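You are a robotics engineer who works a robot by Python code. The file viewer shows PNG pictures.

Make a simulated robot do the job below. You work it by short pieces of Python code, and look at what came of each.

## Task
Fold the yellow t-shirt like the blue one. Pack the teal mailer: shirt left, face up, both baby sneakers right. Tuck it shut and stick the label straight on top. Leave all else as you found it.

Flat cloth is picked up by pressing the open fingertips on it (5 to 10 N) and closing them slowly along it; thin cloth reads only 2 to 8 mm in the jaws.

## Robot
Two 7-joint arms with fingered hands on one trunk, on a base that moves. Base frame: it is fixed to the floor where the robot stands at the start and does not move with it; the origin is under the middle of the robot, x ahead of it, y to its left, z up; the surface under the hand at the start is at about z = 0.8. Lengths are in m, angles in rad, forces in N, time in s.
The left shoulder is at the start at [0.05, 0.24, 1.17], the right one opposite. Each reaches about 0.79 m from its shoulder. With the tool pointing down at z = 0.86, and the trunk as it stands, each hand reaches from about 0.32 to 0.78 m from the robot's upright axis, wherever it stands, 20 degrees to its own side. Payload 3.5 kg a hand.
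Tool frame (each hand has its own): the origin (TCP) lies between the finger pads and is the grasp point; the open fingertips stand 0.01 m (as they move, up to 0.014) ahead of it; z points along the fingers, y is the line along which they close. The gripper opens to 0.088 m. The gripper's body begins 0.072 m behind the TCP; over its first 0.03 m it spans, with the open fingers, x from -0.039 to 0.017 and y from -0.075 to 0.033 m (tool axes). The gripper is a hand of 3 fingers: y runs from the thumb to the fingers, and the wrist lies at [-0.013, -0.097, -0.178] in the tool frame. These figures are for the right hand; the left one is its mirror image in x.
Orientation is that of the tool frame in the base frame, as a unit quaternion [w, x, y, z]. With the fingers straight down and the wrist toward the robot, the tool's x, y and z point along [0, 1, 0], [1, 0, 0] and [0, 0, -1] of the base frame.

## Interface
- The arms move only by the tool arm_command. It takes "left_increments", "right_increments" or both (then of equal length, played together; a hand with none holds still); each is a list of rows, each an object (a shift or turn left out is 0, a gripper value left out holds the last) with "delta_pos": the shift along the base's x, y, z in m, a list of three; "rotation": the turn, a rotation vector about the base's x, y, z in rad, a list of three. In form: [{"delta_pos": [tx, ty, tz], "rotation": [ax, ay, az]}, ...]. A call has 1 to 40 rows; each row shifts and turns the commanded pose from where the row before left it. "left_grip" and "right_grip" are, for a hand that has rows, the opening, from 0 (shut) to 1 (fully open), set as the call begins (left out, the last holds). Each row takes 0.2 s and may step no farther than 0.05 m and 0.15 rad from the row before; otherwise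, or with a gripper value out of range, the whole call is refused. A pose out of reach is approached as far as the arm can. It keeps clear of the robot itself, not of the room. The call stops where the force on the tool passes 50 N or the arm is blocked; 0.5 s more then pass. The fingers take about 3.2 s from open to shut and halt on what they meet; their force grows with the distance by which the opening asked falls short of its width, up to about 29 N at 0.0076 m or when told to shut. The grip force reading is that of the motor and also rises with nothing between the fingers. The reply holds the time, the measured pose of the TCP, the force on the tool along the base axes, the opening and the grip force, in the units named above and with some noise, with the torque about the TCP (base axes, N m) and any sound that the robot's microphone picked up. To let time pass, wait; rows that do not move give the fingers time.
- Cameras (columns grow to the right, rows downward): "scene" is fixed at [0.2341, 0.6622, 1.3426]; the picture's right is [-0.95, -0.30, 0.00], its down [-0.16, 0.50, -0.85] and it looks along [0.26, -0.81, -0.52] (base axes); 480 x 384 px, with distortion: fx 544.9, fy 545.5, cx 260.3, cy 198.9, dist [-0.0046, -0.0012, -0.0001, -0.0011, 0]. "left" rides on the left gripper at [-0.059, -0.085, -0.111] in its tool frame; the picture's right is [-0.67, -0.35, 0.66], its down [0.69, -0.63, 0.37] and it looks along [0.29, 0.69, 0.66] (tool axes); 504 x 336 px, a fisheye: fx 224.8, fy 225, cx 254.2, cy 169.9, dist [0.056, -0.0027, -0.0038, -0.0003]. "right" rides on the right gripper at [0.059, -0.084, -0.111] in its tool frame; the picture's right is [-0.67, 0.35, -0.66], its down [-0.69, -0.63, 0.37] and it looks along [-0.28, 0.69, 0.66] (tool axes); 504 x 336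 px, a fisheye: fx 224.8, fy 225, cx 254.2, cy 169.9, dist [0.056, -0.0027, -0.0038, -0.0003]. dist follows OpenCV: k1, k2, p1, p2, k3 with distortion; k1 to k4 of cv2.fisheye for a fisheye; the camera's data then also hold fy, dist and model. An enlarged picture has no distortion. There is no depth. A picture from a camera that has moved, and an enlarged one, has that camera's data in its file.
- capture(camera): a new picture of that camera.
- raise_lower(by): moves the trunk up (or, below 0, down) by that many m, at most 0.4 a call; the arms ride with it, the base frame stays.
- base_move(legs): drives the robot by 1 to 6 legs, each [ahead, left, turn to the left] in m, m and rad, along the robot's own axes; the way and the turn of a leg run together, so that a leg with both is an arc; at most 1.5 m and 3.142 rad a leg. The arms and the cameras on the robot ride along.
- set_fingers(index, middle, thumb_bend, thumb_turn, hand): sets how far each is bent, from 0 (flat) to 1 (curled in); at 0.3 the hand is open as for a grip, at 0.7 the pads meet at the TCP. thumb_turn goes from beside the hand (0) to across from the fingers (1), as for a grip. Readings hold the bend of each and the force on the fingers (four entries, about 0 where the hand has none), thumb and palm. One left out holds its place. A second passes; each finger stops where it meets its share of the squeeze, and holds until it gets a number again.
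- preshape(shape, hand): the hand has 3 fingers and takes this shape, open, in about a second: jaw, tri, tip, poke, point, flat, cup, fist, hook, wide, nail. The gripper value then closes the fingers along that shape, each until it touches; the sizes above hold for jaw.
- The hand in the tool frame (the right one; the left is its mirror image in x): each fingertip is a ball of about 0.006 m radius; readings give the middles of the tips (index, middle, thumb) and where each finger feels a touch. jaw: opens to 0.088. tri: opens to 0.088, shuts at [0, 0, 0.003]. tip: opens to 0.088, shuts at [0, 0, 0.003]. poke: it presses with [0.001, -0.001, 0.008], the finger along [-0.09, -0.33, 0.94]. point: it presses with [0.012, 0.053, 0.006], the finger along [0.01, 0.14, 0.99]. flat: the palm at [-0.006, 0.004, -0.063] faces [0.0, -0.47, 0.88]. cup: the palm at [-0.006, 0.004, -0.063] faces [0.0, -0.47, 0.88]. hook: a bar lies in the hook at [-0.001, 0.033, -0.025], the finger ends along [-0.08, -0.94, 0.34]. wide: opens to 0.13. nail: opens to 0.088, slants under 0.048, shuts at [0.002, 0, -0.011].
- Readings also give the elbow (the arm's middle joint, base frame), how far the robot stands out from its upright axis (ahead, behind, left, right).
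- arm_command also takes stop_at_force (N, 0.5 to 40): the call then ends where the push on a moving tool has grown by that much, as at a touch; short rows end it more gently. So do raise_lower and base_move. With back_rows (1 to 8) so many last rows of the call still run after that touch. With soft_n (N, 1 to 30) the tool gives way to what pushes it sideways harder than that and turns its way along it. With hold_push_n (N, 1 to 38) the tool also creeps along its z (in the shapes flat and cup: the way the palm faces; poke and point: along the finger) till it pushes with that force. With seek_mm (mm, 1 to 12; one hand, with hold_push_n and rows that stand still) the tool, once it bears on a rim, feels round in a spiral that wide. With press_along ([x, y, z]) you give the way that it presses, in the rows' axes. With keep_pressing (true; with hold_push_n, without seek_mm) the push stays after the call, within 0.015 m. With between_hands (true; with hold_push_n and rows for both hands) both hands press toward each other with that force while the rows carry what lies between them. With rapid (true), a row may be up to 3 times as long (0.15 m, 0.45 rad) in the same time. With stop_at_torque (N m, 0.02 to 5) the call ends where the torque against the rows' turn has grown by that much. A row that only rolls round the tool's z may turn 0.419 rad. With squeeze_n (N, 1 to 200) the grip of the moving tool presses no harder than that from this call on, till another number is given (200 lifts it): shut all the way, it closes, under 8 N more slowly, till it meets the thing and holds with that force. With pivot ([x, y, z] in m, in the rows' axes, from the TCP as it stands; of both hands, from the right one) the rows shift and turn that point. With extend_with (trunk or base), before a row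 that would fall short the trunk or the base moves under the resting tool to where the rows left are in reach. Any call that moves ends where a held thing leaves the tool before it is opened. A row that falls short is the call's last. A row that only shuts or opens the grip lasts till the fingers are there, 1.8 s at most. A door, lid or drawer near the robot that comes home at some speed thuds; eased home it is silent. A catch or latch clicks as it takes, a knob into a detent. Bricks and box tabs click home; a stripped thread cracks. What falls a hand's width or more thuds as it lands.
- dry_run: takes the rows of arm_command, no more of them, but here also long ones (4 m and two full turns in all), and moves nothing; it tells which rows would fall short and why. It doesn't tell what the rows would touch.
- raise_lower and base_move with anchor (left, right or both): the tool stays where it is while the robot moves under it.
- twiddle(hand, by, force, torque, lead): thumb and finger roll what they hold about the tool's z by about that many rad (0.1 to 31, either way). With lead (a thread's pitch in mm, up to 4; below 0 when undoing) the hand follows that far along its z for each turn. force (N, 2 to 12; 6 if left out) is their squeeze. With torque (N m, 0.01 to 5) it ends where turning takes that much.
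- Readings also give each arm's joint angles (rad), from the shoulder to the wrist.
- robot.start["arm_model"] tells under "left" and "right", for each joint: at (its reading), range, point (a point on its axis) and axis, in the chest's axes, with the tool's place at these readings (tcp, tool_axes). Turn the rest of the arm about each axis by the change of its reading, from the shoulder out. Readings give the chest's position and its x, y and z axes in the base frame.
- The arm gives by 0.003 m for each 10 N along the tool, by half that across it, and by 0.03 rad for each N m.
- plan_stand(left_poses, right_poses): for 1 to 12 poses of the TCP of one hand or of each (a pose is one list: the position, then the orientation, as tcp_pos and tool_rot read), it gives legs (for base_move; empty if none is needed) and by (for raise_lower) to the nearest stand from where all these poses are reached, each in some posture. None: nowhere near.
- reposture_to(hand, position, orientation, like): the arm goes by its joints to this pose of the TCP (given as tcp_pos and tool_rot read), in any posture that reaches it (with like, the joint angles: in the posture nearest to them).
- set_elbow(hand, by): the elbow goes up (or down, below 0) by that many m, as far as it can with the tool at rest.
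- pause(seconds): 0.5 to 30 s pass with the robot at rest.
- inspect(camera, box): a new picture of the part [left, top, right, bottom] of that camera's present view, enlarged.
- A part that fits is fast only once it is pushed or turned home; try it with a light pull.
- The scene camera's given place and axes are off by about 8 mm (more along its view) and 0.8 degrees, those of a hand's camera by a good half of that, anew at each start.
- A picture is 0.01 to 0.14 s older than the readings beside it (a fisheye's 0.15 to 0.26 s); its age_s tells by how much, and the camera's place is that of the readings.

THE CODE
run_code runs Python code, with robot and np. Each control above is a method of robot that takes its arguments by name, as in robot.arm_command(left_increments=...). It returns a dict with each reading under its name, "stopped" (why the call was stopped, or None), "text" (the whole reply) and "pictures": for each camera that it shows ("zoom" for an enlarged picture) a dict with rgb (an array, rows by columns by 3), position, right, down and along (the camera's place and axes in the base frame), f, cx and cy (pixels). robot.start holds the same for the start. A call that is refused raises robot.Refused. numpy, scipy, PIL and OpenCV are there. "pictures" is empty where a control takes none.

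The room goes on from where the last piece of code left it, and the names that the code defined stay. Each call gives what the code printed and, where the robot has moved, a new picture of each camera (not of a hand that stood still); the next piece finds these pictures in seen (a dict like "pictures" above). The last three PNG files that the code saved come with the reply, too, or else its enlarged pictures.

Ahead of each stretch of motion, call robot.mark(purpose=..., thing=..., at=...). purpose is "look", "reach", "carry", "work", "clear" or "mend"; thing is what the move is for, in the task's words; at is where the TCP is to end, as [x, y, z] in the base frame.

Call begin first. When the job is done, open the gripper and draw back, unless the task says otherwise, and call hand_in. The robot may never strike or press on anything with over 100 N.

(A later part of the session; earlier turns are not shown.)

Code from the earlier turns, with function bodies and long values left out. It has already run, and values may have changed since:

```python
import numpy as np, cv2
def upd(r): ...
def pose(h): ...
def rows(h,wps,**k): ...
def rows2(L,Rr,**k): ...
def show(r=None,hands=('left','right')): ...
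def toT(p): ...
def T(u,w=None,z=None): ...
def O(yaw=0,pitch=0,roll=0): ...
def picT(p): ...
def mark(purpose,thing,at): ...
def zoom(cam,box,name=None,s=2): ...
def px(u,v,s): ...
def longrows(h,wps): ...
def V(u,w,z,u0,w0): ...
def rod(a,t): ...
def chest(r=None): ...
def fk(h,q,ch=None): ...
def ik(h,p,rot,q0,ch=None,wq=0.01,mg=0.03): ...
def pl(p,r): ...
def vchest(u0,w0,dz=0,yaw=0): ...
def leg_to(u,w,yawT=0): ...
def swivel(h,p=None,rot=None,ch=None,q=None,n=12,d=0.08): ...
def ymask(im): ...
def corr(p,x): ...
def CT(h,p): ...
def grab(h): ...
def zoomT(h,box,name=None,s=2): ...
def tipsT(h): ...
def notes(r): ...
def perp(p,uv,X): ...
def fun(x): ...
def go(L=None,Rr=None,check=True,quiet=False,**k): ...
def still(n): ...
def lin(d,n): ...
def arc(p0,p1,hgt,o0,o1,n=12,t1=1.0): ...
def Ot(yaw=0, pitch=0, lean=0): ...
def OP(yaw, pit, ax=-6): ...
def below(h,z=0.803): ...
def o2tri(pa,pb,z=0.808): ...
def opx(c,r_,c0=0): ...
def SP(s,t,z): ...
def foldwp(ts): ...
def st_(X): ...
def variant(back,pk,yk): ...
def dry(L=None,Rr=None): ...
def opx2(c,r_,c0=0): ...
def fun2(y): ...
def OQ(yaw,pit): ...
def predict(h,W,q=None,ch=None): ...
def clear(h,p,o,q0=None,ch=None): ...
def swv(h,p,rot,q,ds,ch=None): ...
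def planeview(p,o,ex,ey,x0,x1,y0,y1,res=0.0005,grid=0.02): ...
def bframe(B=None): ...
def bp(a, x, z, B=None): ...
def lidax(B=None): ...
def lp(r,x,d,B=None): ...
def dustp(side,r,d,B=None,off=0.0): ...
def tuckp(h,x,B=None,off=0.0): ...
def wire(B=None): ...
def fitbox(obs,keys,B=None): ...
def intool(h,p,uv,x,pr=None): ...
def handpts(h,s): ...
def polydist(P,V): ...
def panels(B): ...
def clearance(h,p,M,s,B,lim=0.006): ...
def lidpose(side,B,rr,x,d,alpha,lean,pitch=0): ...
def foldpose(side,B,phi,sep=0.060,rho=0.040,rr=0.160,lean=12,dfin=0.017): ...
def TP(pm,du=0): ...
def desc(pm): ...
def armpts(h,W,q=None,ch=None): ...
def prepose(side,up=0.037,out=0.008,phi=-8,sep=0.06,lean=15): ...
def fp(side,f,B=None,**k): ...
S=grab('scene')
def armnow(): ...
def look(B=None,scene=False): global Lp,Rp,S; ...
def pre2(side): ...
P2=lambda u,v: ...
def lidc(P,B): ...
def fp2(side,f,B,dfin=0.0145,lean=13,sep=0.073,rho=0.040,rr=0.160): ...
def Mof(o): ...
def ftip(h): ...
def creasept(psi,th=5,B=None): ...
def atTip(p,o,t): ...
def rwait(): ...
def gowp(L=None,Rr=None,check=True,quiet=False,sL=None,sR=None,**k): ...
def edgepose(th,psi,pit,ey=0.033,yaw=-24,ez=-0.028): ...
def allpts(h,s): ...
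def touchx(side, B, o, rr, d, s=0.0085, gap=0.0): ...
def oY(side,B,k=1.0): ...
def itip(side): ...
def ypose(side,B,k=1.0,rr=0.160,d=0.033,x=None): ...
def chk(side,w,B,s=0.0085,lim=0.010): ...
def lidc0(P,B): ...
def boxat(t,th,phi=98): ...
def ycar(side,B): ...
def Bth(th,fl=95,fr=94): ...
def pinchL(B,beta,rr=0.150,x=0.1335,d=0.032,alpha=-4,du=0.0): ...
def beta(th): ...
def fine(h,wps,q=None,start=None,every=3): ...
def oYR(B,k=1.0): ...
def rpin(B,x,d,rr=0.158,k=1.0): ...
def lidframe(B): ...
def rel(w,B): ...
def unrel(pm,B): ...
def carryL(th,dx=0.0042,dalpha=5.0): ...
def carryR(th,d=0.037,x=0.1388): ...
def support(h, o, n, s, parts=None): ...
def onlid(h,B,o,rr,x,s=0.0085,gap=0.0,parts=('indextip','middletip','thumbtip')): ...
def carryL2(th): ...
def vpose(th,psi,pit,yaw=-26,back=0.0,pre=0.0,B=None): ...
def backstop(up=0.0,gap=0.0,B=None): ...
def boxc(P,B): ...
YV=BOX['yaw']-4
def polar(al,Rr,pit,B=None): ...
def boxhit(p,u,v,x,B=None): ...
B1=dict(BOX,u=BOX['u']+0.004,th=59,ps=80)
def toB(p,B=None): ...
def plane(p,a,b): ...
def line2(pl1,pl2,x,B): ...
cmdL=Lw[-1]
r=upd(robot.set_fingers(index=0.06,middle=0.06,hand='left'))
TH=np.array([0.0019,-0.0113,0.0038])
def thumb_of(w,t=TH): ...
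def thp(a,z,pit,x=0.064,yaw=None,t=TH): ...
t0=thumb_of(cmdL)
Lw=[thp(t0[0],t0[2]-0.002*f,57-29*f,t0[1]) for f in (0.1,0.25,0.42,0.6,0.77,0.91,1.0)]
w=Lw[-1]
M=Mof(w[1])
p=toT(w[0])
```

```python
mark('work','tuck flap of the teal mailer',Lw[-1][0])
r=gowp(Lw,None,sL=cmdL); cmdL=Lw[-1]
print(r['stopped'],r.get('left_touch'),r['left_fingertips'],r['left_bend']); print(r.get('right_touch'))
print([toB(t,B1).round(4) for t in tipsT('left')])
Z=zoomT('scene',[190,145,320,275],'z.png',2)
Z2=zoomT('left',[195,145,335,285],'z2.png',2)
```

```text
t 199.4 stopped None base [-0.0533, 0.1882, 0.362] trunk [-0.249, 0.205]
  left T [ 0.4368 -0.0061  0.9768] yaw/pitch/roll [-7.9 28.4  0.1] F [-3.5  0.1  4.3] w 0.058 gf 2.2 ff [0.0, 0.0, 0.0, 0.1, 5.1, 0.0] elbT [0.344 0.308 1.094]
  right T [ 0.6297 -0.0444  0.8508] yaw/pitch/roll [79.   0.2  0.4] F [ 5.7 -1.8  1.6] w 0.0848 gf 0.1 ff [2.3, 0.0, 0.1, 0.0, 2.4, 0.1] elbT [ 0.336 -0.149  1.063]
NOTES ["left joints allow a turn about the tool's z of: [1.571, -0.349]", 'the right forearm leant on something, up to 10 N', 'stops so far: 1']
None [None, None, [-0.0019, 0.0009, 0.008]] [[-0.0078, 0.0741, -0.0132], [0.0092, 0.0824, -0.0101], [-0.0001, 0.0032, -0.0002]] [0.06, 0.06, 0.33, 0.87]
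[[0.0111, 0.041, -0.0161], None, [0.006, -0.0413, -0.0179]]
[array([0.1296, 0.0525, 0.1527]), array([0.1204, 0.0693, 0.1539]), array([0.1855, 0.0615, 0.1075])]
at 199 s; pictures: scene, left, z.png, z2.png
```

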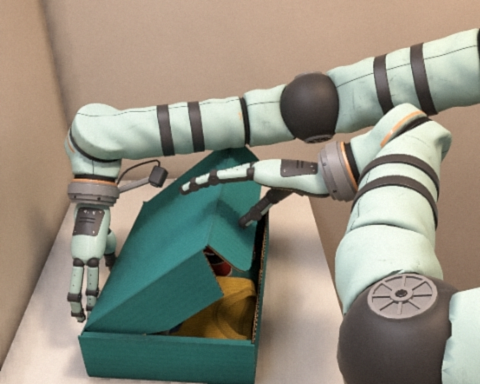

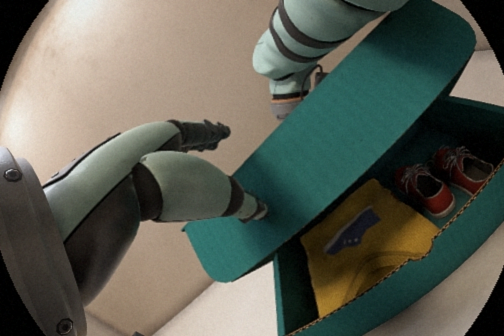

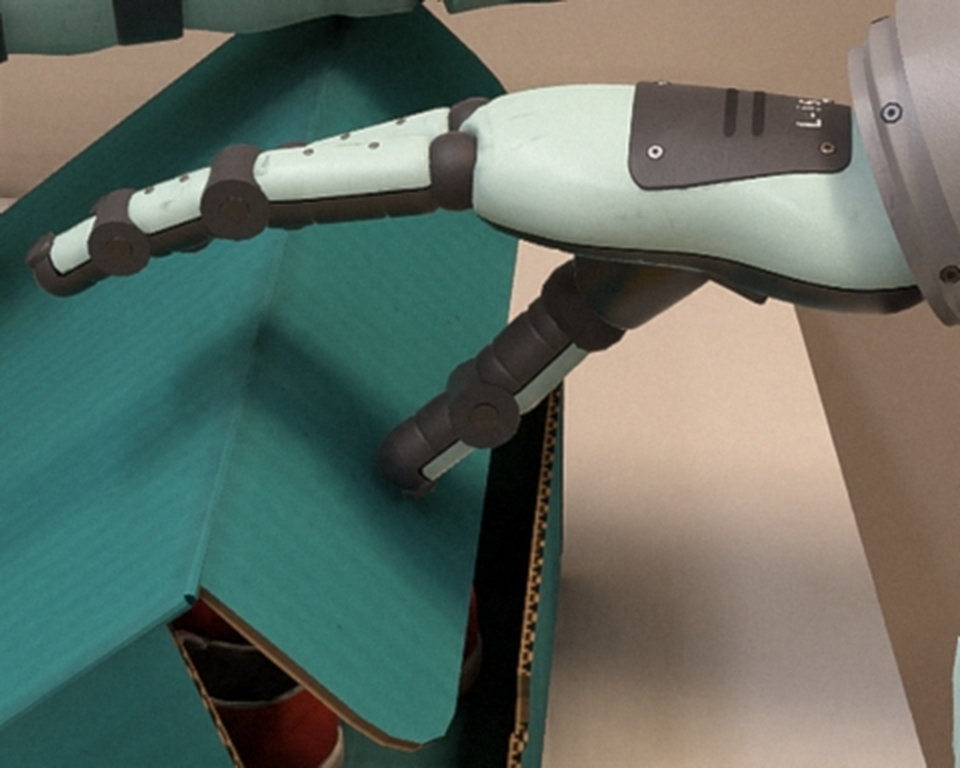

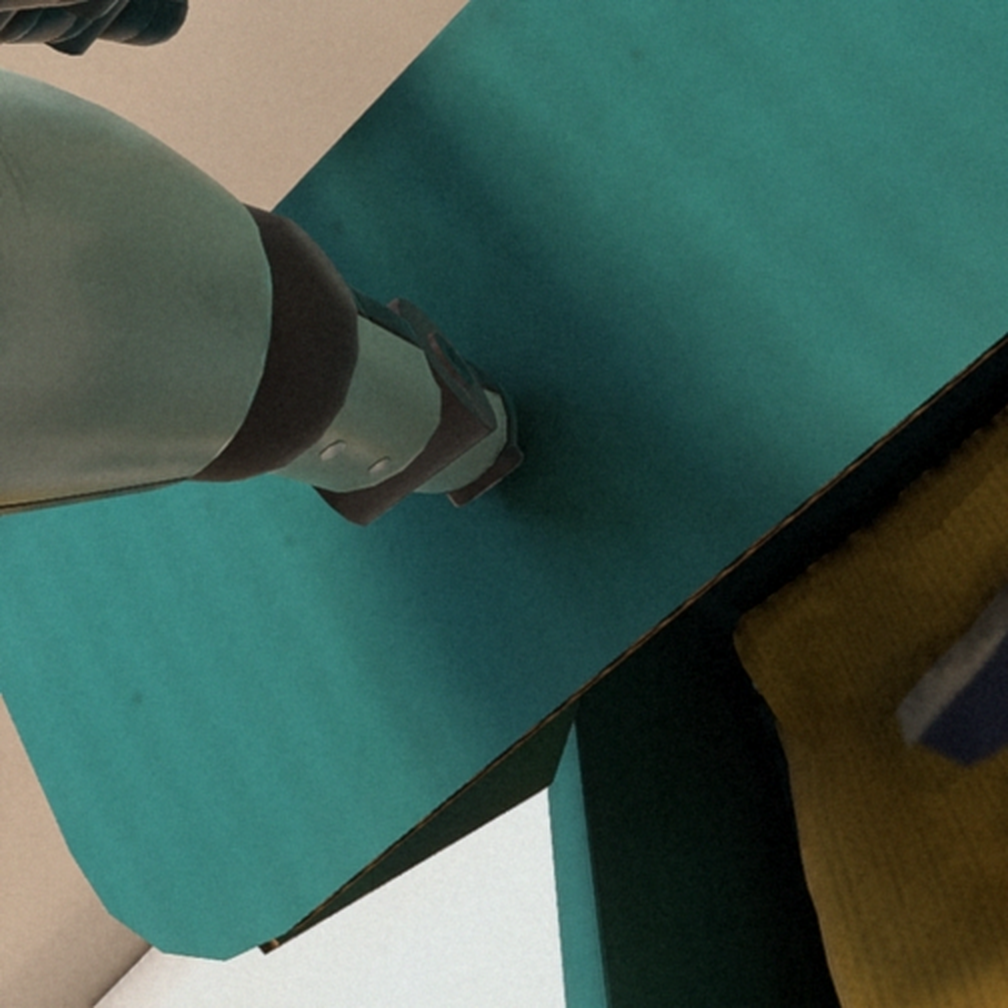

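```python
pe1=plane(Z,(457,700),(517,245)); pe2=plane(Z2,(1008,333),(290,925))
pc1=plane(Z,(200,588),(330,65)); pc2=plane(Z2,(275,208),(470,0))
E=line2(pe1,pe2,0.064,B1)[[0,2]]; C=line2(pc1,pc2,0.064,B1)[[0,2]]
print(E,C,'th',np.degrees(np.arctan2(*C)),np.hypot(*C),'flap',np.degrees(np.arctan2(*(E-C))),np.linalg.norm(E-C))
dd=(E-C)/np.linalg.norm(E-C); tc=toB(tipsT('left')[2],B1)[[0,2]]
print('thumb from edge',(E-tc)@dd,'normal',(tc-E)@np.array([-dd[1],dd[0]]))
look(dict(B1,th=51,ps=87),scene=True)
Z3=zoomT('left',[300,170,504,336],'z3.png',2)
```

```text
[0.19940665 0.08537477] [0.15663382 0.12963796] th 50.38714833603854 0.2033227849762457 flap 135.98101041888563 0.06155277941795956
thumb from edge 0.025539953630663612 normal 0.005409315737431112
at 199 s; pictures: l.png, r.png, z3.png
```

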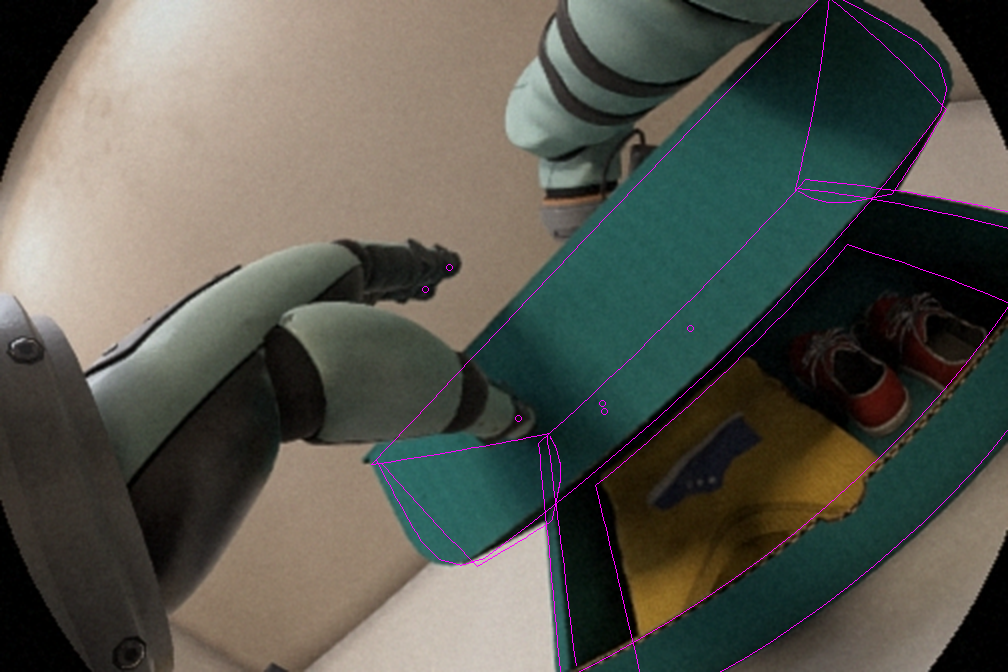

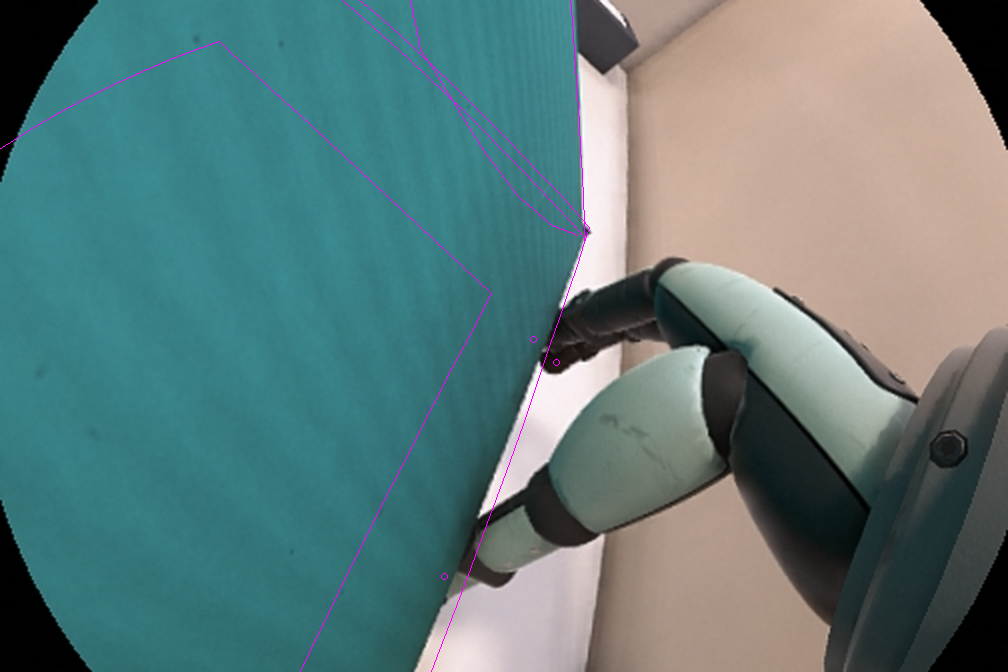

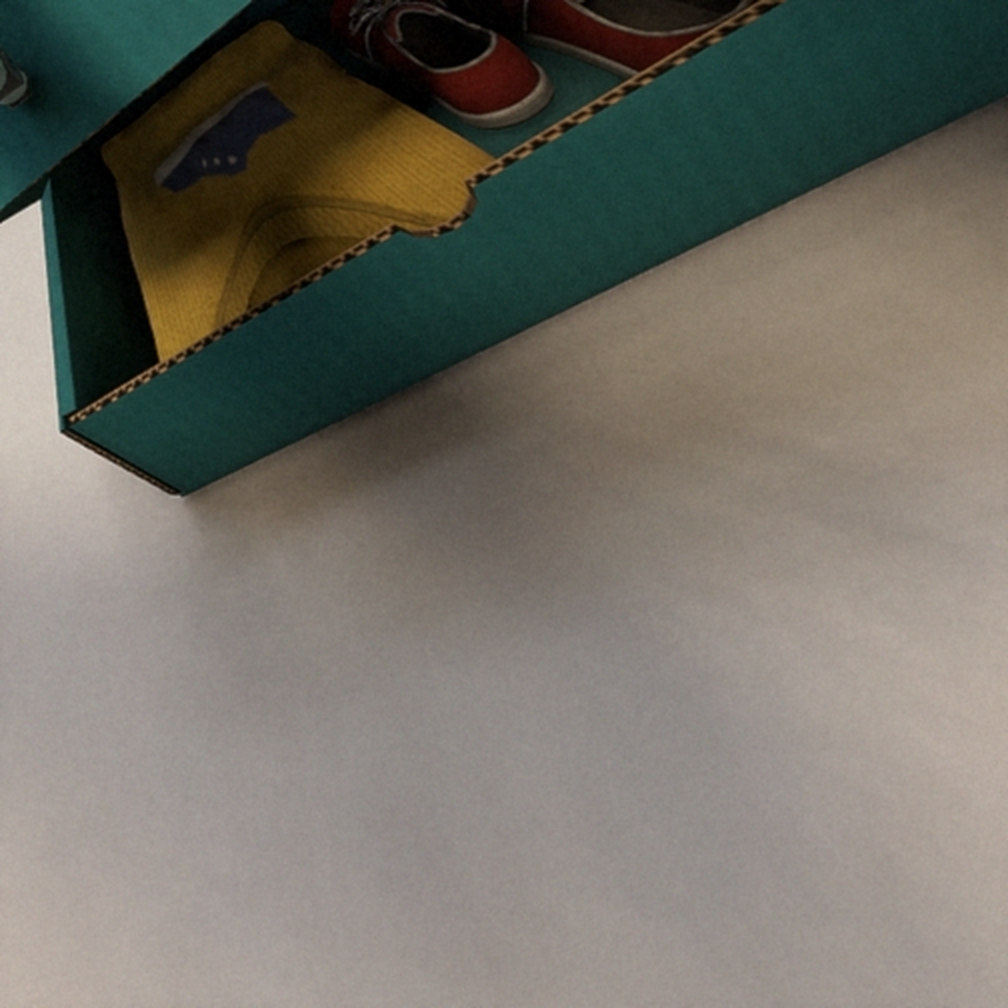

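```python
pf1=plane(Z3,(75,416),(770,3)); pf2=plane(S,(506,680),(530,425))
for x in (0.14,0.064,-0.1): print('front rim',line2(pf1,pf2,x,B1).round(4))
def tgt(th,ps,h=0.040):
    c=0.2030*np.array([np.sin(np.radians(th+0.9)),np.cos(np.radians(th+0.9))]); f=np.radians(th+ps)
    d=np.array([np.sin(f),np.cos(f)]); n=np.array([-d[1],d[0]])
    return c+h*d+0.006*n, c+0.0617*d
TH0=np.array([0.0,0.0032,-0.0002])
print(thumb_of(cmdL,TH0))
Lw=[]
for th,ps,h,f,pit in [(51,87.5,.036,.1,28),(54,91,.037,.35,27),(57.5,95,.038,.6,26),(61,99,.039,.8,26),(64,102.5,.040,.95,26),(65.5,104,.040,1,26)]:
    t,e=tgt(th,ps,h); Lw.append(thp(t[0]-0.001-0.003*f,t[1]-0.002,pit,0.0625,t=TH0+(TH-TH0)*f)); print(t.round(4),e.round(4),toT(Lw[-1][0]).round(4))
print(toT(cmdL[0]).round(4))
gowp(Lw,None,sL=cmdL,check='only')
mark('work','lid of the teal mailer',Lw[-1][0])
r=upd(robot.set_fingers(index=0.24,middle=0.27,hand='left')); show(); notes(r)
print(r['stopped'],r.get('left_touch'),r['left_fingertips'],r['left_bend'])
print([toB(t,B1).round(4) for t in tipsT('left')])
```

```text
front rim [ 0.2016  0.14   -0.0014]
front rim [ 0.2019  0.064  -0.0036]
front rim [ 0.2026 -0.1    -0.0084]
[0.18319455 0.06189606 0.10555964]
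[0.1881 0.1023] [0.2006 0.079 ] [ 0.4367 -0.0055  0.9706]
[0.1922 0.0899] [0.2015 0.0662] [ 0.436  -0.0059  0.9608]
[0.1958 0.0754] [0.2014 0.0516] [ 0.436  -0.0065  0.9488]
[0.198 0.061] [0.2002 0.0376] [ 0.4365 -0.0069  0.9364]
[0.199  0.0486] [0.1982 0.0261] [ 0.4377 -0.0074  0.9255]
[0.1992 0.043 ] [0.1973 0.0206] [ 0.4382 -0.0076  0.9204]
[ 0.4392 -0.0062  0.9749]
dry ok
t 200.4 stopped None base [-0.0533, 0.1882, 0.362] trunk [-0.249, 0.205]
  left T [ 0.4368 -0.006   0.9769] yaw/pitch/roll [-7.9 28.4  0.1] F [-3.6  0.5  4.1] w 0.0394 gf 2.3 ff [0.0, 0.0, 0.0, 0.0, 5.3, 0.1] elbT [0.344 0.308 1.095]
  right T [ 0.6297 -0.0443  0.8508] yaw/pitch/roll [79.   0.2  0.4] F [ 5.8 -1.9  1.5] w 0.0848 gf 0.6 ff [2.3, 0.0, 0.0, 0.0, 2.5, 0.1] elbT [ 0.336 -0.149  1.063]
NOTES ['stops so far: 1']
None [None, None, [-0.0031, 0.0012, 0.0092]] [[-0.0053, 0.0573, -0.0006], [0.0087, 0.0559, 0.0036], [0.0004, 0.0031, 0.001]] [0.24, 0.26, 0.8, 1.0]
[array([0.1384, 0.0553, 0.1337]), array([0.1373, 0.0693, 0.1294]), array([0.1851, 0.0621, 0.1065])]
at 200 s; pictures: scene, left
```

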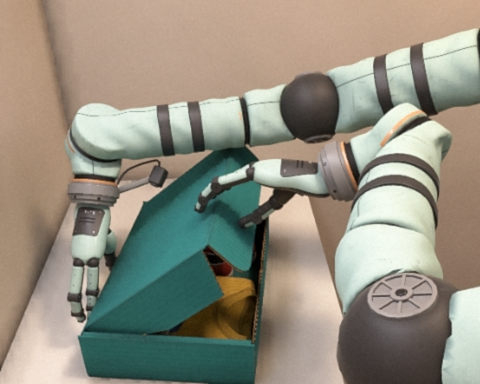

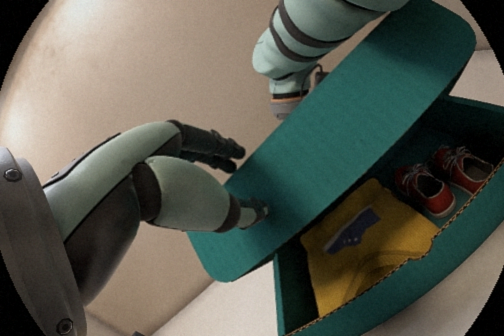

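```python
mark('work','lid of the teal mailer',Lw[-1][0])
r=gowp(Lw,None,sL=cmdL); cmdL=Lw[-1]
print(r['stopped'],r.get('left_touch'),r['left_fingertips'],r['left_bend']); print(r.get('right_touch'))
print([toB(t,B1).round(4) for t in tipsT('left')])
look(dict(B1,th=65.5,ps=104),scene=True)
Z=zoomT('scene',[190,220,320,350],'z.png',2)
```

```text
t 202.1 stopped None base [-0.0534, 0.1882, 0.362] trunk [-0.249, 0.205]
  left T [ 0.4353 -0.007   0.9232] yaw/pitch/roll [-7.8 26.5  0.2] F [-6.3  1.9  5.5] w 0.0407 gf 3.8 ff [0.0, 0.0, 0.1, 0.0, 7.1, 0.0] elbT [0.342 0.3   1.104]
  right T [ 0.6296 -0.0444  0.851 ] yaw/pitch/roll [79.1  0.2  0.4] F [ 6.9 -1.5  0.3] w 0.0848 gf 0.3 ff [2.9, 0.0, 0.0, 0.0, 3.1, 0.0] elbT [ 0.336 -0.148  1.064]
NOTES ["left joints allow a turn about the tool's z of: [1.571, -0.349]", 'stops so far: 1']
None [None, None, [0.0015, 0.0055, 0.0039]] [[-0.0053, 0.0573, -0.0006], [0.0093, 0.0533, 0.0018], [0.001, 0.002, 0.0017]] [0.24, 0.27, 0.8, 1.0]
[[0.011, 0.0407, -0.0162], None, [0.0058, -0.042, -0.0168]]
[array([0.1388, 0.0542, 0.0783]), array([0.141 , 0.0689, 0.0744]), array([0.1871, 0.0617, 0.0516])]
at 202 s; pictures: scene, left, l.png, r.png, z.png
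```

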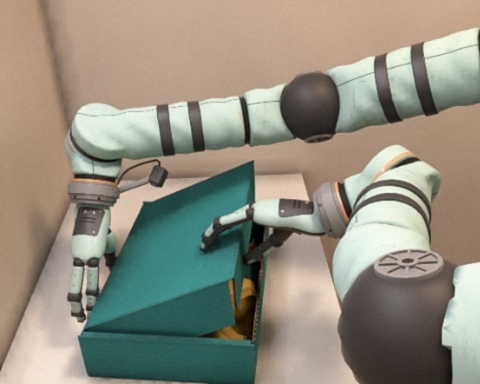

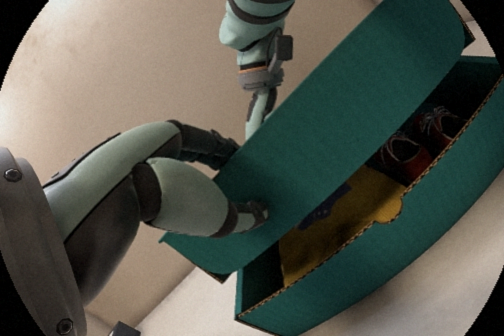

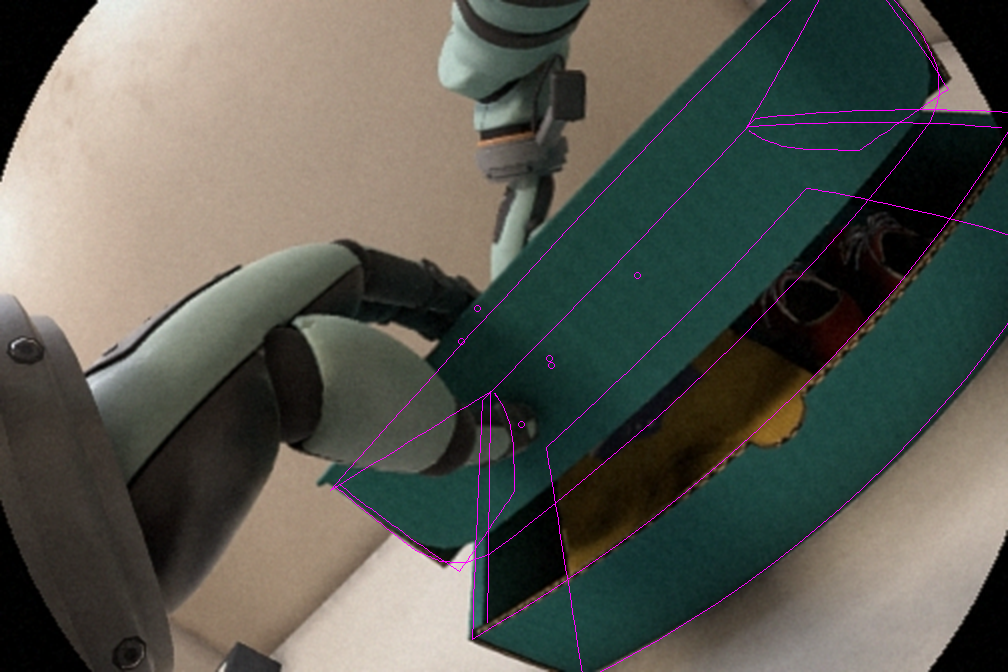

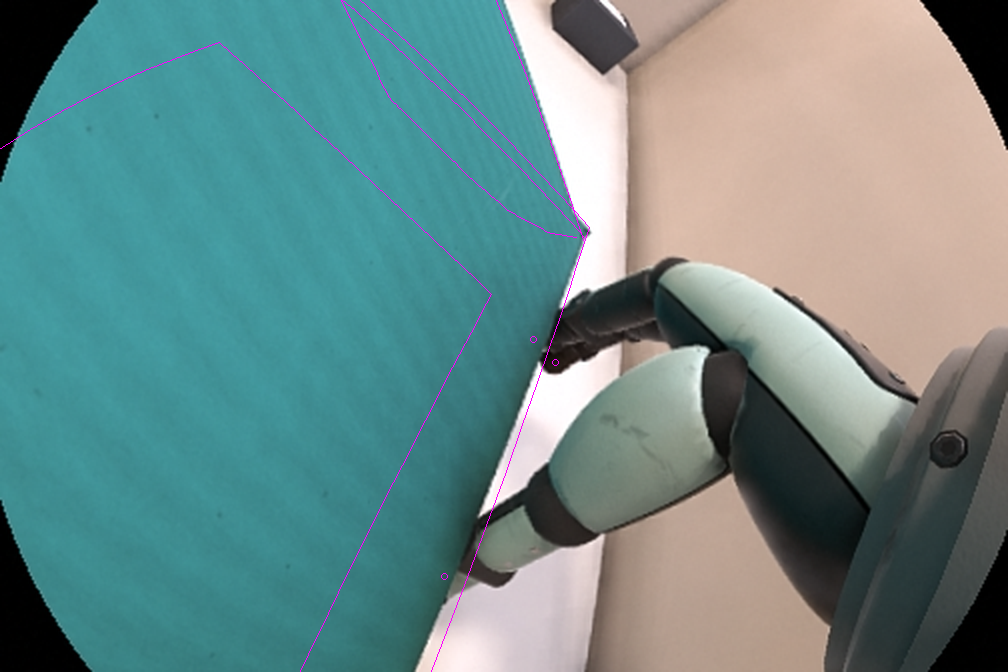

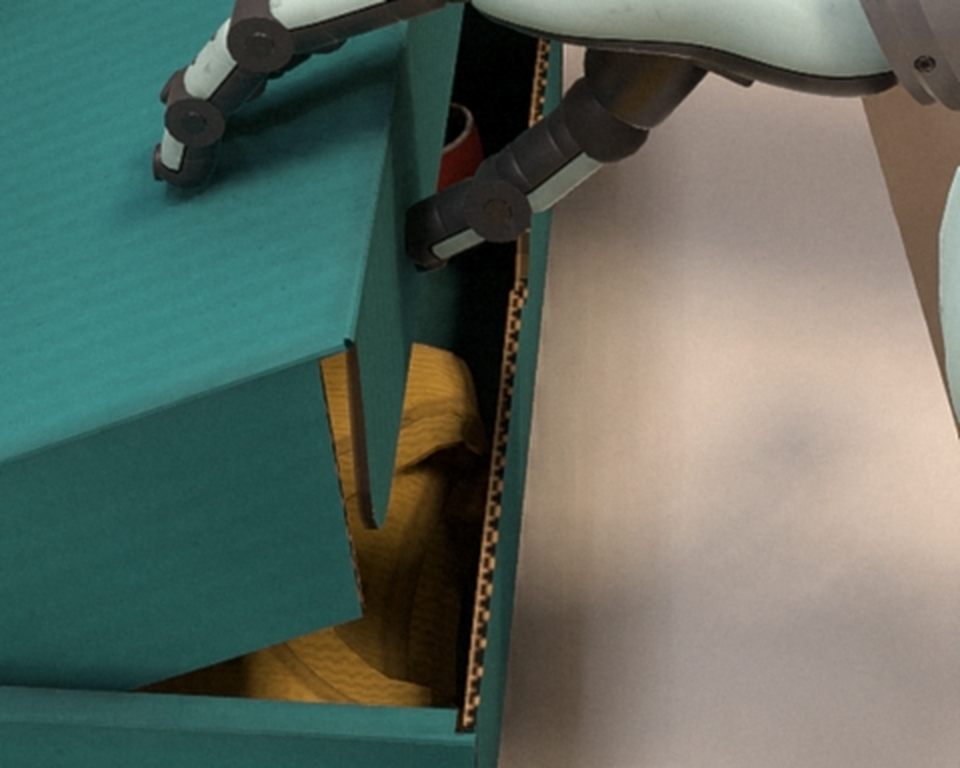

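```python
MT=np.array([0.0093,0.0533,0.0018])
f0=thumb_of(cmdL,MT); print(f0)
off=np.array([f0[0]-0.141,f0[2]-0.0744])
def fgp(th,a,pit=26,k=1.0):
    t=np.radians(th); z=a/np.tan(t)+0.005/np.sin(t)
    return atTip(bp(a+off[0]*k,f0[1],z+off[1],B1),O(YV+3,pit),MT)
Lw=[fgp(65.7,.144),fgp(68.5,.149),fgp(72,.153),fgp(75,.156),fgp(76.5,.161,k=.6),fgp(77.3,.166,k=.3)]
for w in Lw: print(thumb_of(w,np.array([0.001,0.002,0.0017])).round(4))
mark('work','lid of the teal mailer',Lw[-1][0])
r=gowp(Lw,None,sL=cmdL); cmdL=Lw[-1]
print(r['stopped'],r.get('left_touch'),r['left_fingertips'],r['left_bend']); print(r.get('right_touch'))
print([toB(t,B1).round(4) for t in tipsT('left')])
look(dict(B1,th=77,ps=99),scene=True)
Z=zoomT('scene',[190,230,320,360],'z.png',2)
```

```text
[0.13790479 0.06890085 0.07115043]
[0.1872 0.0614 0.0449]
[0.1922 0.0614 0.0384]
[0.1962 0.0614 0.0293]
[0.1992 0.0614 0.0213]
[0.2054 0.0614 0.0181]
[0.2114 0.0614 0.0169]
t 204.3 stopped stopped in row 6 (right hand): the held thing left the tool; the commanded pose is now the measured one base [-0.0533, 0.1882, 0.362] trunk [-0.25, 0.205]
  left T [ 0.4115 -0.0035  0.8921] yaw/pitch/roll [-7.8 26.8  0.3] F [0.5 0.  2.2] w 0.0427 gf 3.2 ff [0.0, 3.5, 0.0, 0.0, 2.4, 0.0] elbT [0.329 0.301 1.068]
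  right T [ 0.6292 -0.0444  0.8498] yaw/pitch/roll [79.1  0.1  0.3] F [1.3 0.1 0.4] w 0.0877 gf 0.0 ff [0.0, 0.0, 0.1, 0.1, 0.0, 0.1] elbT [ 0.336 -0.15   1.063]
NOTES ["left joints allow a turn about the tool's z of: [1.571, -0.349]", 'stops so far: 1', 'stopped in row 6 (right hand): the held thing left the tool; the commanded pose is now the measured one']
stopped in row 6 (right hand): the held thing left the tool; the commanded pose is now the measured one [None, [0.0088, 0.0501, 0.007], [0.0002, 0.0039, 0.0041]] [[-0.0053, 0.0573, -0.0006], [0.0095, 0.0517, 0.0039], [-0.0004, 0.0, 0.0015]] [0.24, 0.28, 0.79, 1.0]
None
[array([0.163 , 0.0549, 0.0474]), array([0.1656, 0.0698, 0.041 ]), array([0.2131, 0.061 , 0.0198])]
at 205 s; pictures: scene, left, l.png, r.png, z.png
```

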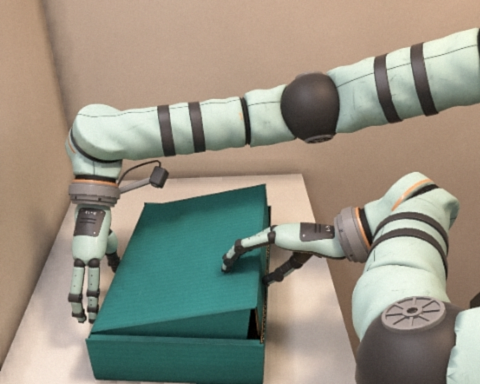

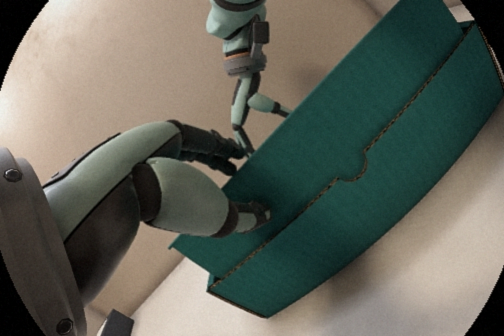

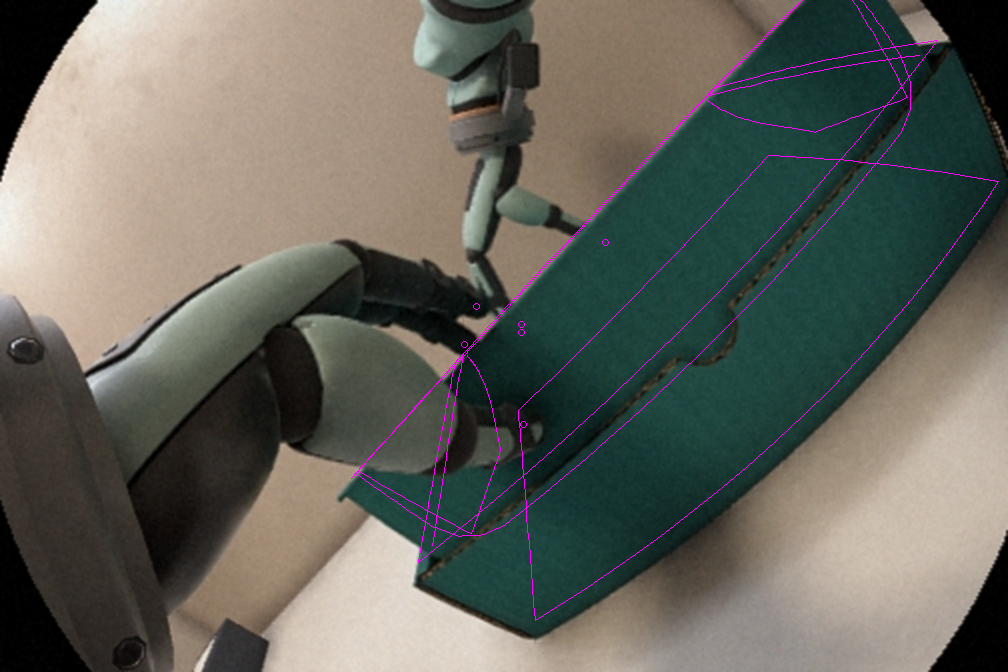

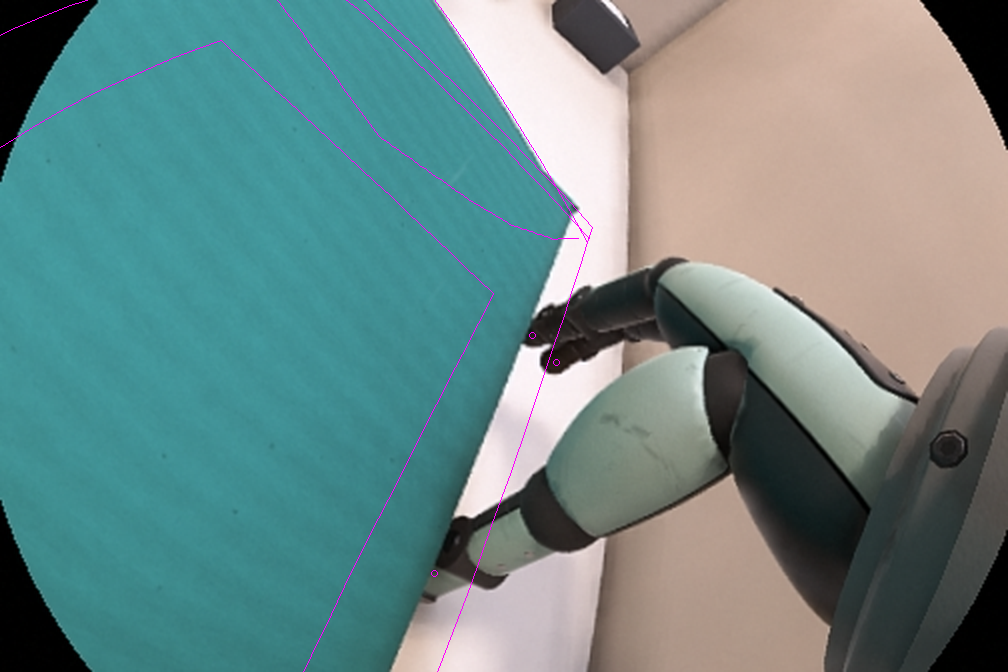

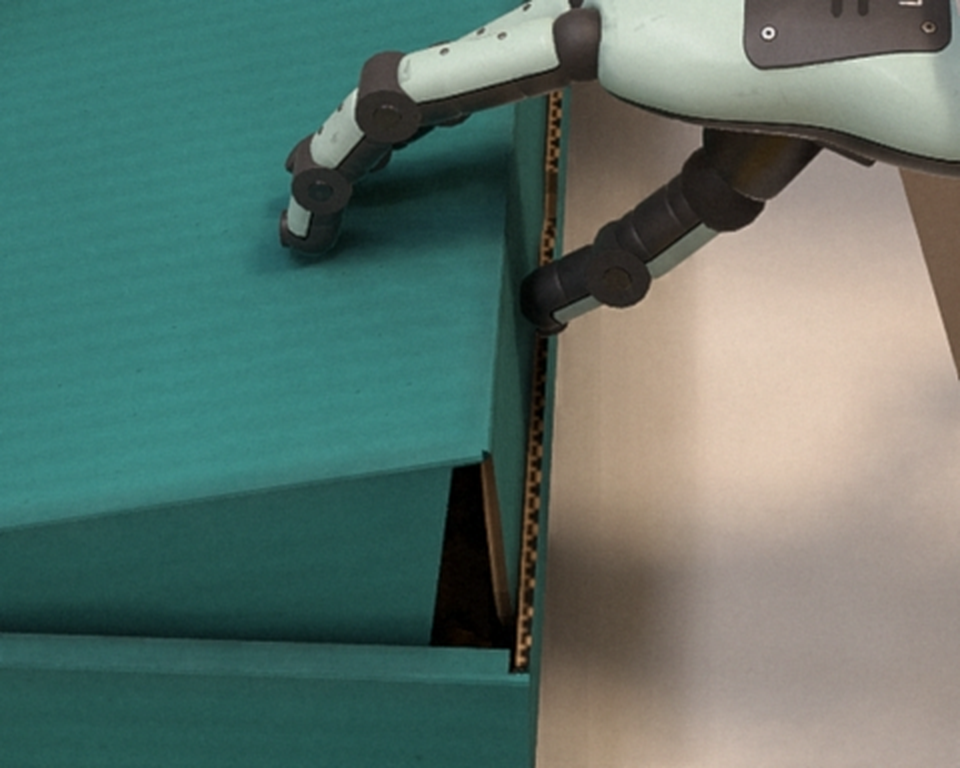

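```python
cmdL=pose('left'); cmdR=pose('right')
f0=thumb_of(cmdL,MT); print(f0)
JT=np.array([0.009,0.050,0.003])
Lw=[]
for z,da,pit,f in [(0.040,0.0,24,.2),(0.038,0.0005,20.5,.4),(0.034,0.001,17,.6),(0.029,0.002,14.5,.8),(0.023,0.003,13,1),(0.017,0.0035,12,1),(0.012,0.004,12,1),(0.008,0.0045,12,1),(0.005,0.005,12,1)]:
    Lw.append(atTip(bp(0.1645+da,f0[1],z,B1),O(YV+3,pit),MT+(JT-MT)*f))
print(toT(cmdL[0]),[toT(w[0]).round(4) for w in Lw])
mark('work','lid of the teal mailer',Lw[-1][0])
r=gowp(Lw,None,sL=cmdL,left_grip=1.0); cmdL=Lw[-1]
print(r['stopped'],r.get('left_touch'),r['left_fingertips'],r['left_bend']); print(r.get('right_touch'))
print([toB(t,B1).round(4) for t in tipsT('left')])
B2=dict(B1,u=B1['u']-0.013,th=90,ps=90)
look(B2,scene=True)
Z=zoomT('scene',[190,250,320,380],'z.png',2)
```

```text
[0.16515578 0.0695777  0.04355499]
[ 0.41147855 -0.00349271  0.8921    ] [array([ 0.4116, -0.0037,  0.8915]), array([ 0.4106, -0.0035,  0.8929]), array([ 0.4097, -0.0034,  0.8924]), array([ 0.4088, -0.0032,  0.89  ]), array([ 0.4082, -0.0031,  0.8857]), array([ 0.4076, -0.003 ,  0.8805]), array([ 0.4071, -0.0029,  0.8755]), array([ 0.4066, -0.0029,  0.8715]), array([ 0.4061, -0.0028,  0.8685])]
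t 206.7 stopped None base [-0.0533, 0.1882, 0.362] trunk [-0.25, 0.205]
  left T [ 0.4058 -0.0032  0.869 ] yaw/pitch/roll [-7.7 12.3  0. ] F [ 0.8 -1.3  4.8] w 0.087 gf 0.0 ff [0.5, 3.1, 0.0, 0.0, 0.0, 0.0] elbT [0.336 0.303 1.082]
  right T [ 0.6289 -0.0445  0.8499] yaw/pitch/roll [79.1  0.1  0.3] F [1.4 1.3 0.6] w 0.0877 gf 0.0 ff [0.1, 0.0, 0.0, 0.0, 0.0, 0.0] elbT [ 0.336 -0.15   1.063]
NOTES ["left joints allow a turn about the tool's z of: [1.396, -0.349]", 'stops so far: 1']
None [[-0.0055, 0.0474, 0.0082], [0.009, 0.0533, 0.0087], None] [[-0.0047, 0.0477, 0.0033], [0.0092, 0.0515, 0.0028], [0.0006, -0.0511, 0.0005]] [0.31, 0.29, 0.29, 0.97]
None
[array([0.1722, 0.0554, 0.0049]), array([0.1683, 0.0693, 0.0062]), array([ 0.2692,  0.0625, -0.0133])]
at 207 s; pictures: scene, left, l.png, r.png, z.png
```

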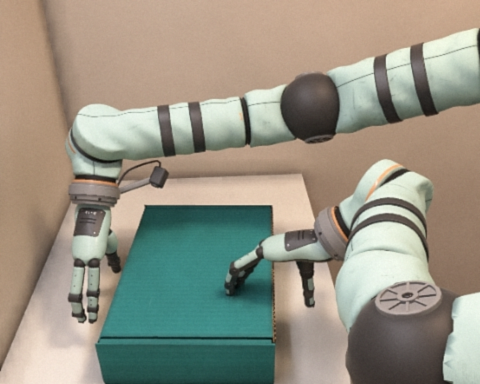

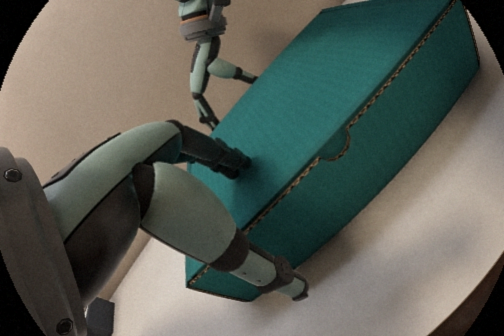

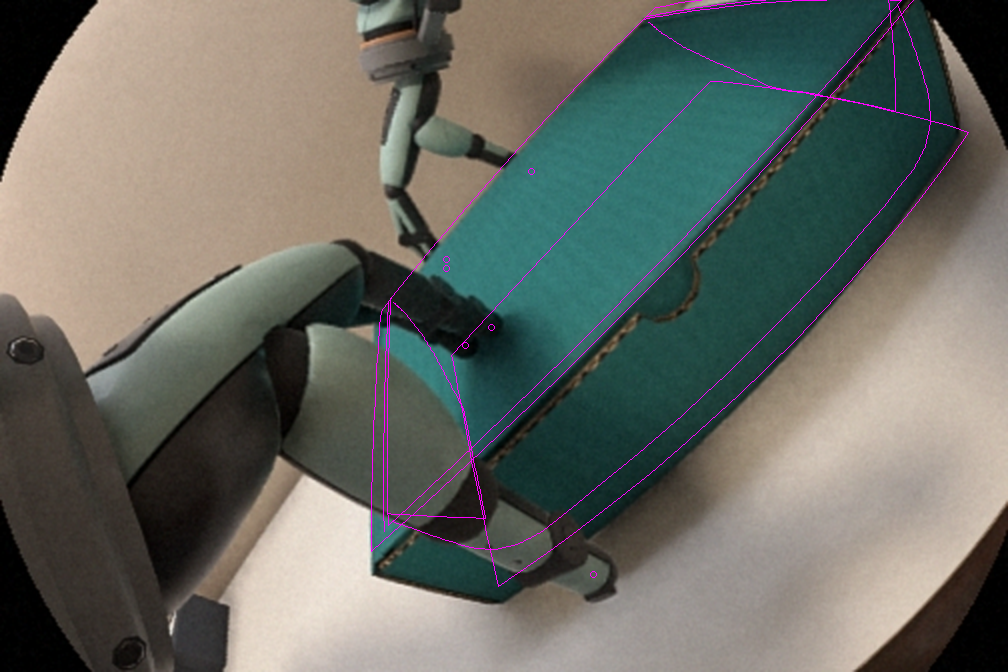

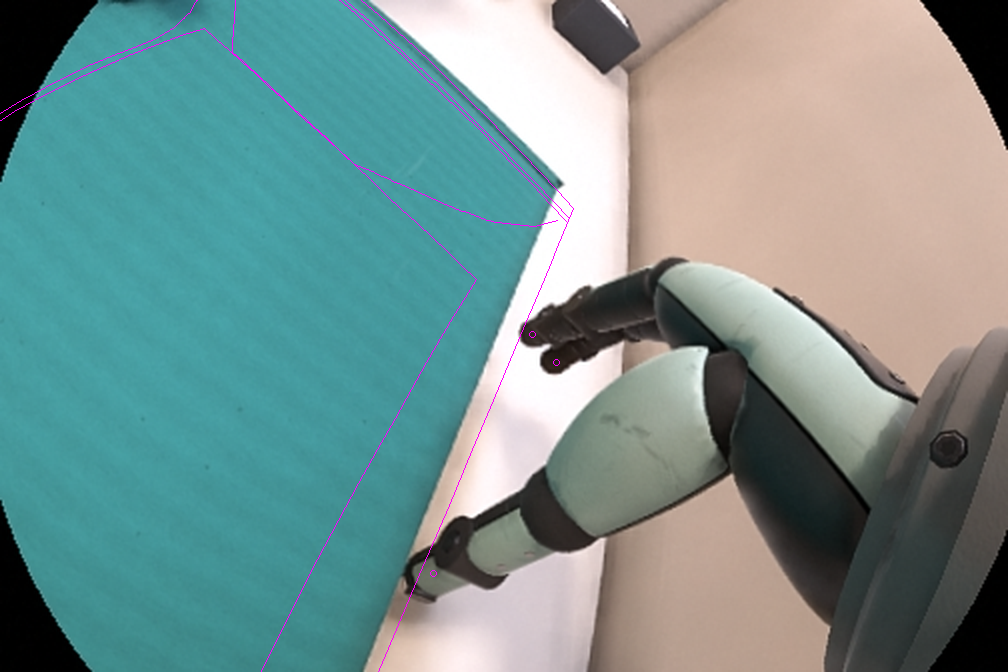

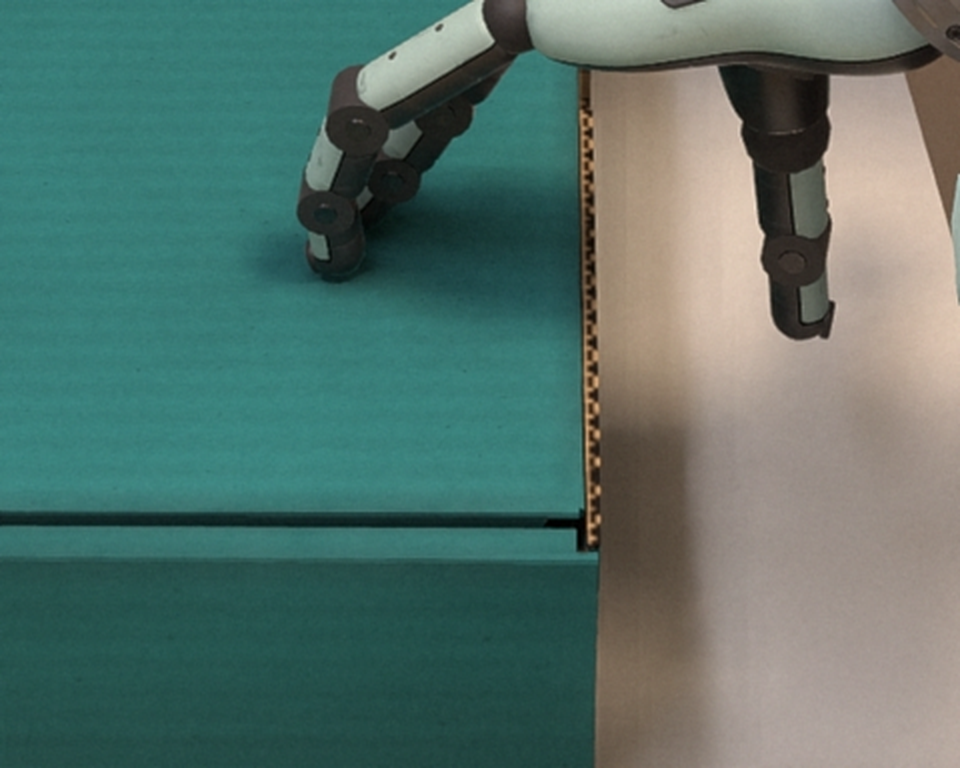

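```python
Z=zoomT('left',[270,90,400,200],'z.png',2)
Z2=zoomT('scene',[90,320,170,384],'z2.png',2)
Z3=zoomT('scene',[215,180,295,244],'z3.png',2)
```

```text
at 207 s; pictures: z.png, z2.png, z3.png
```

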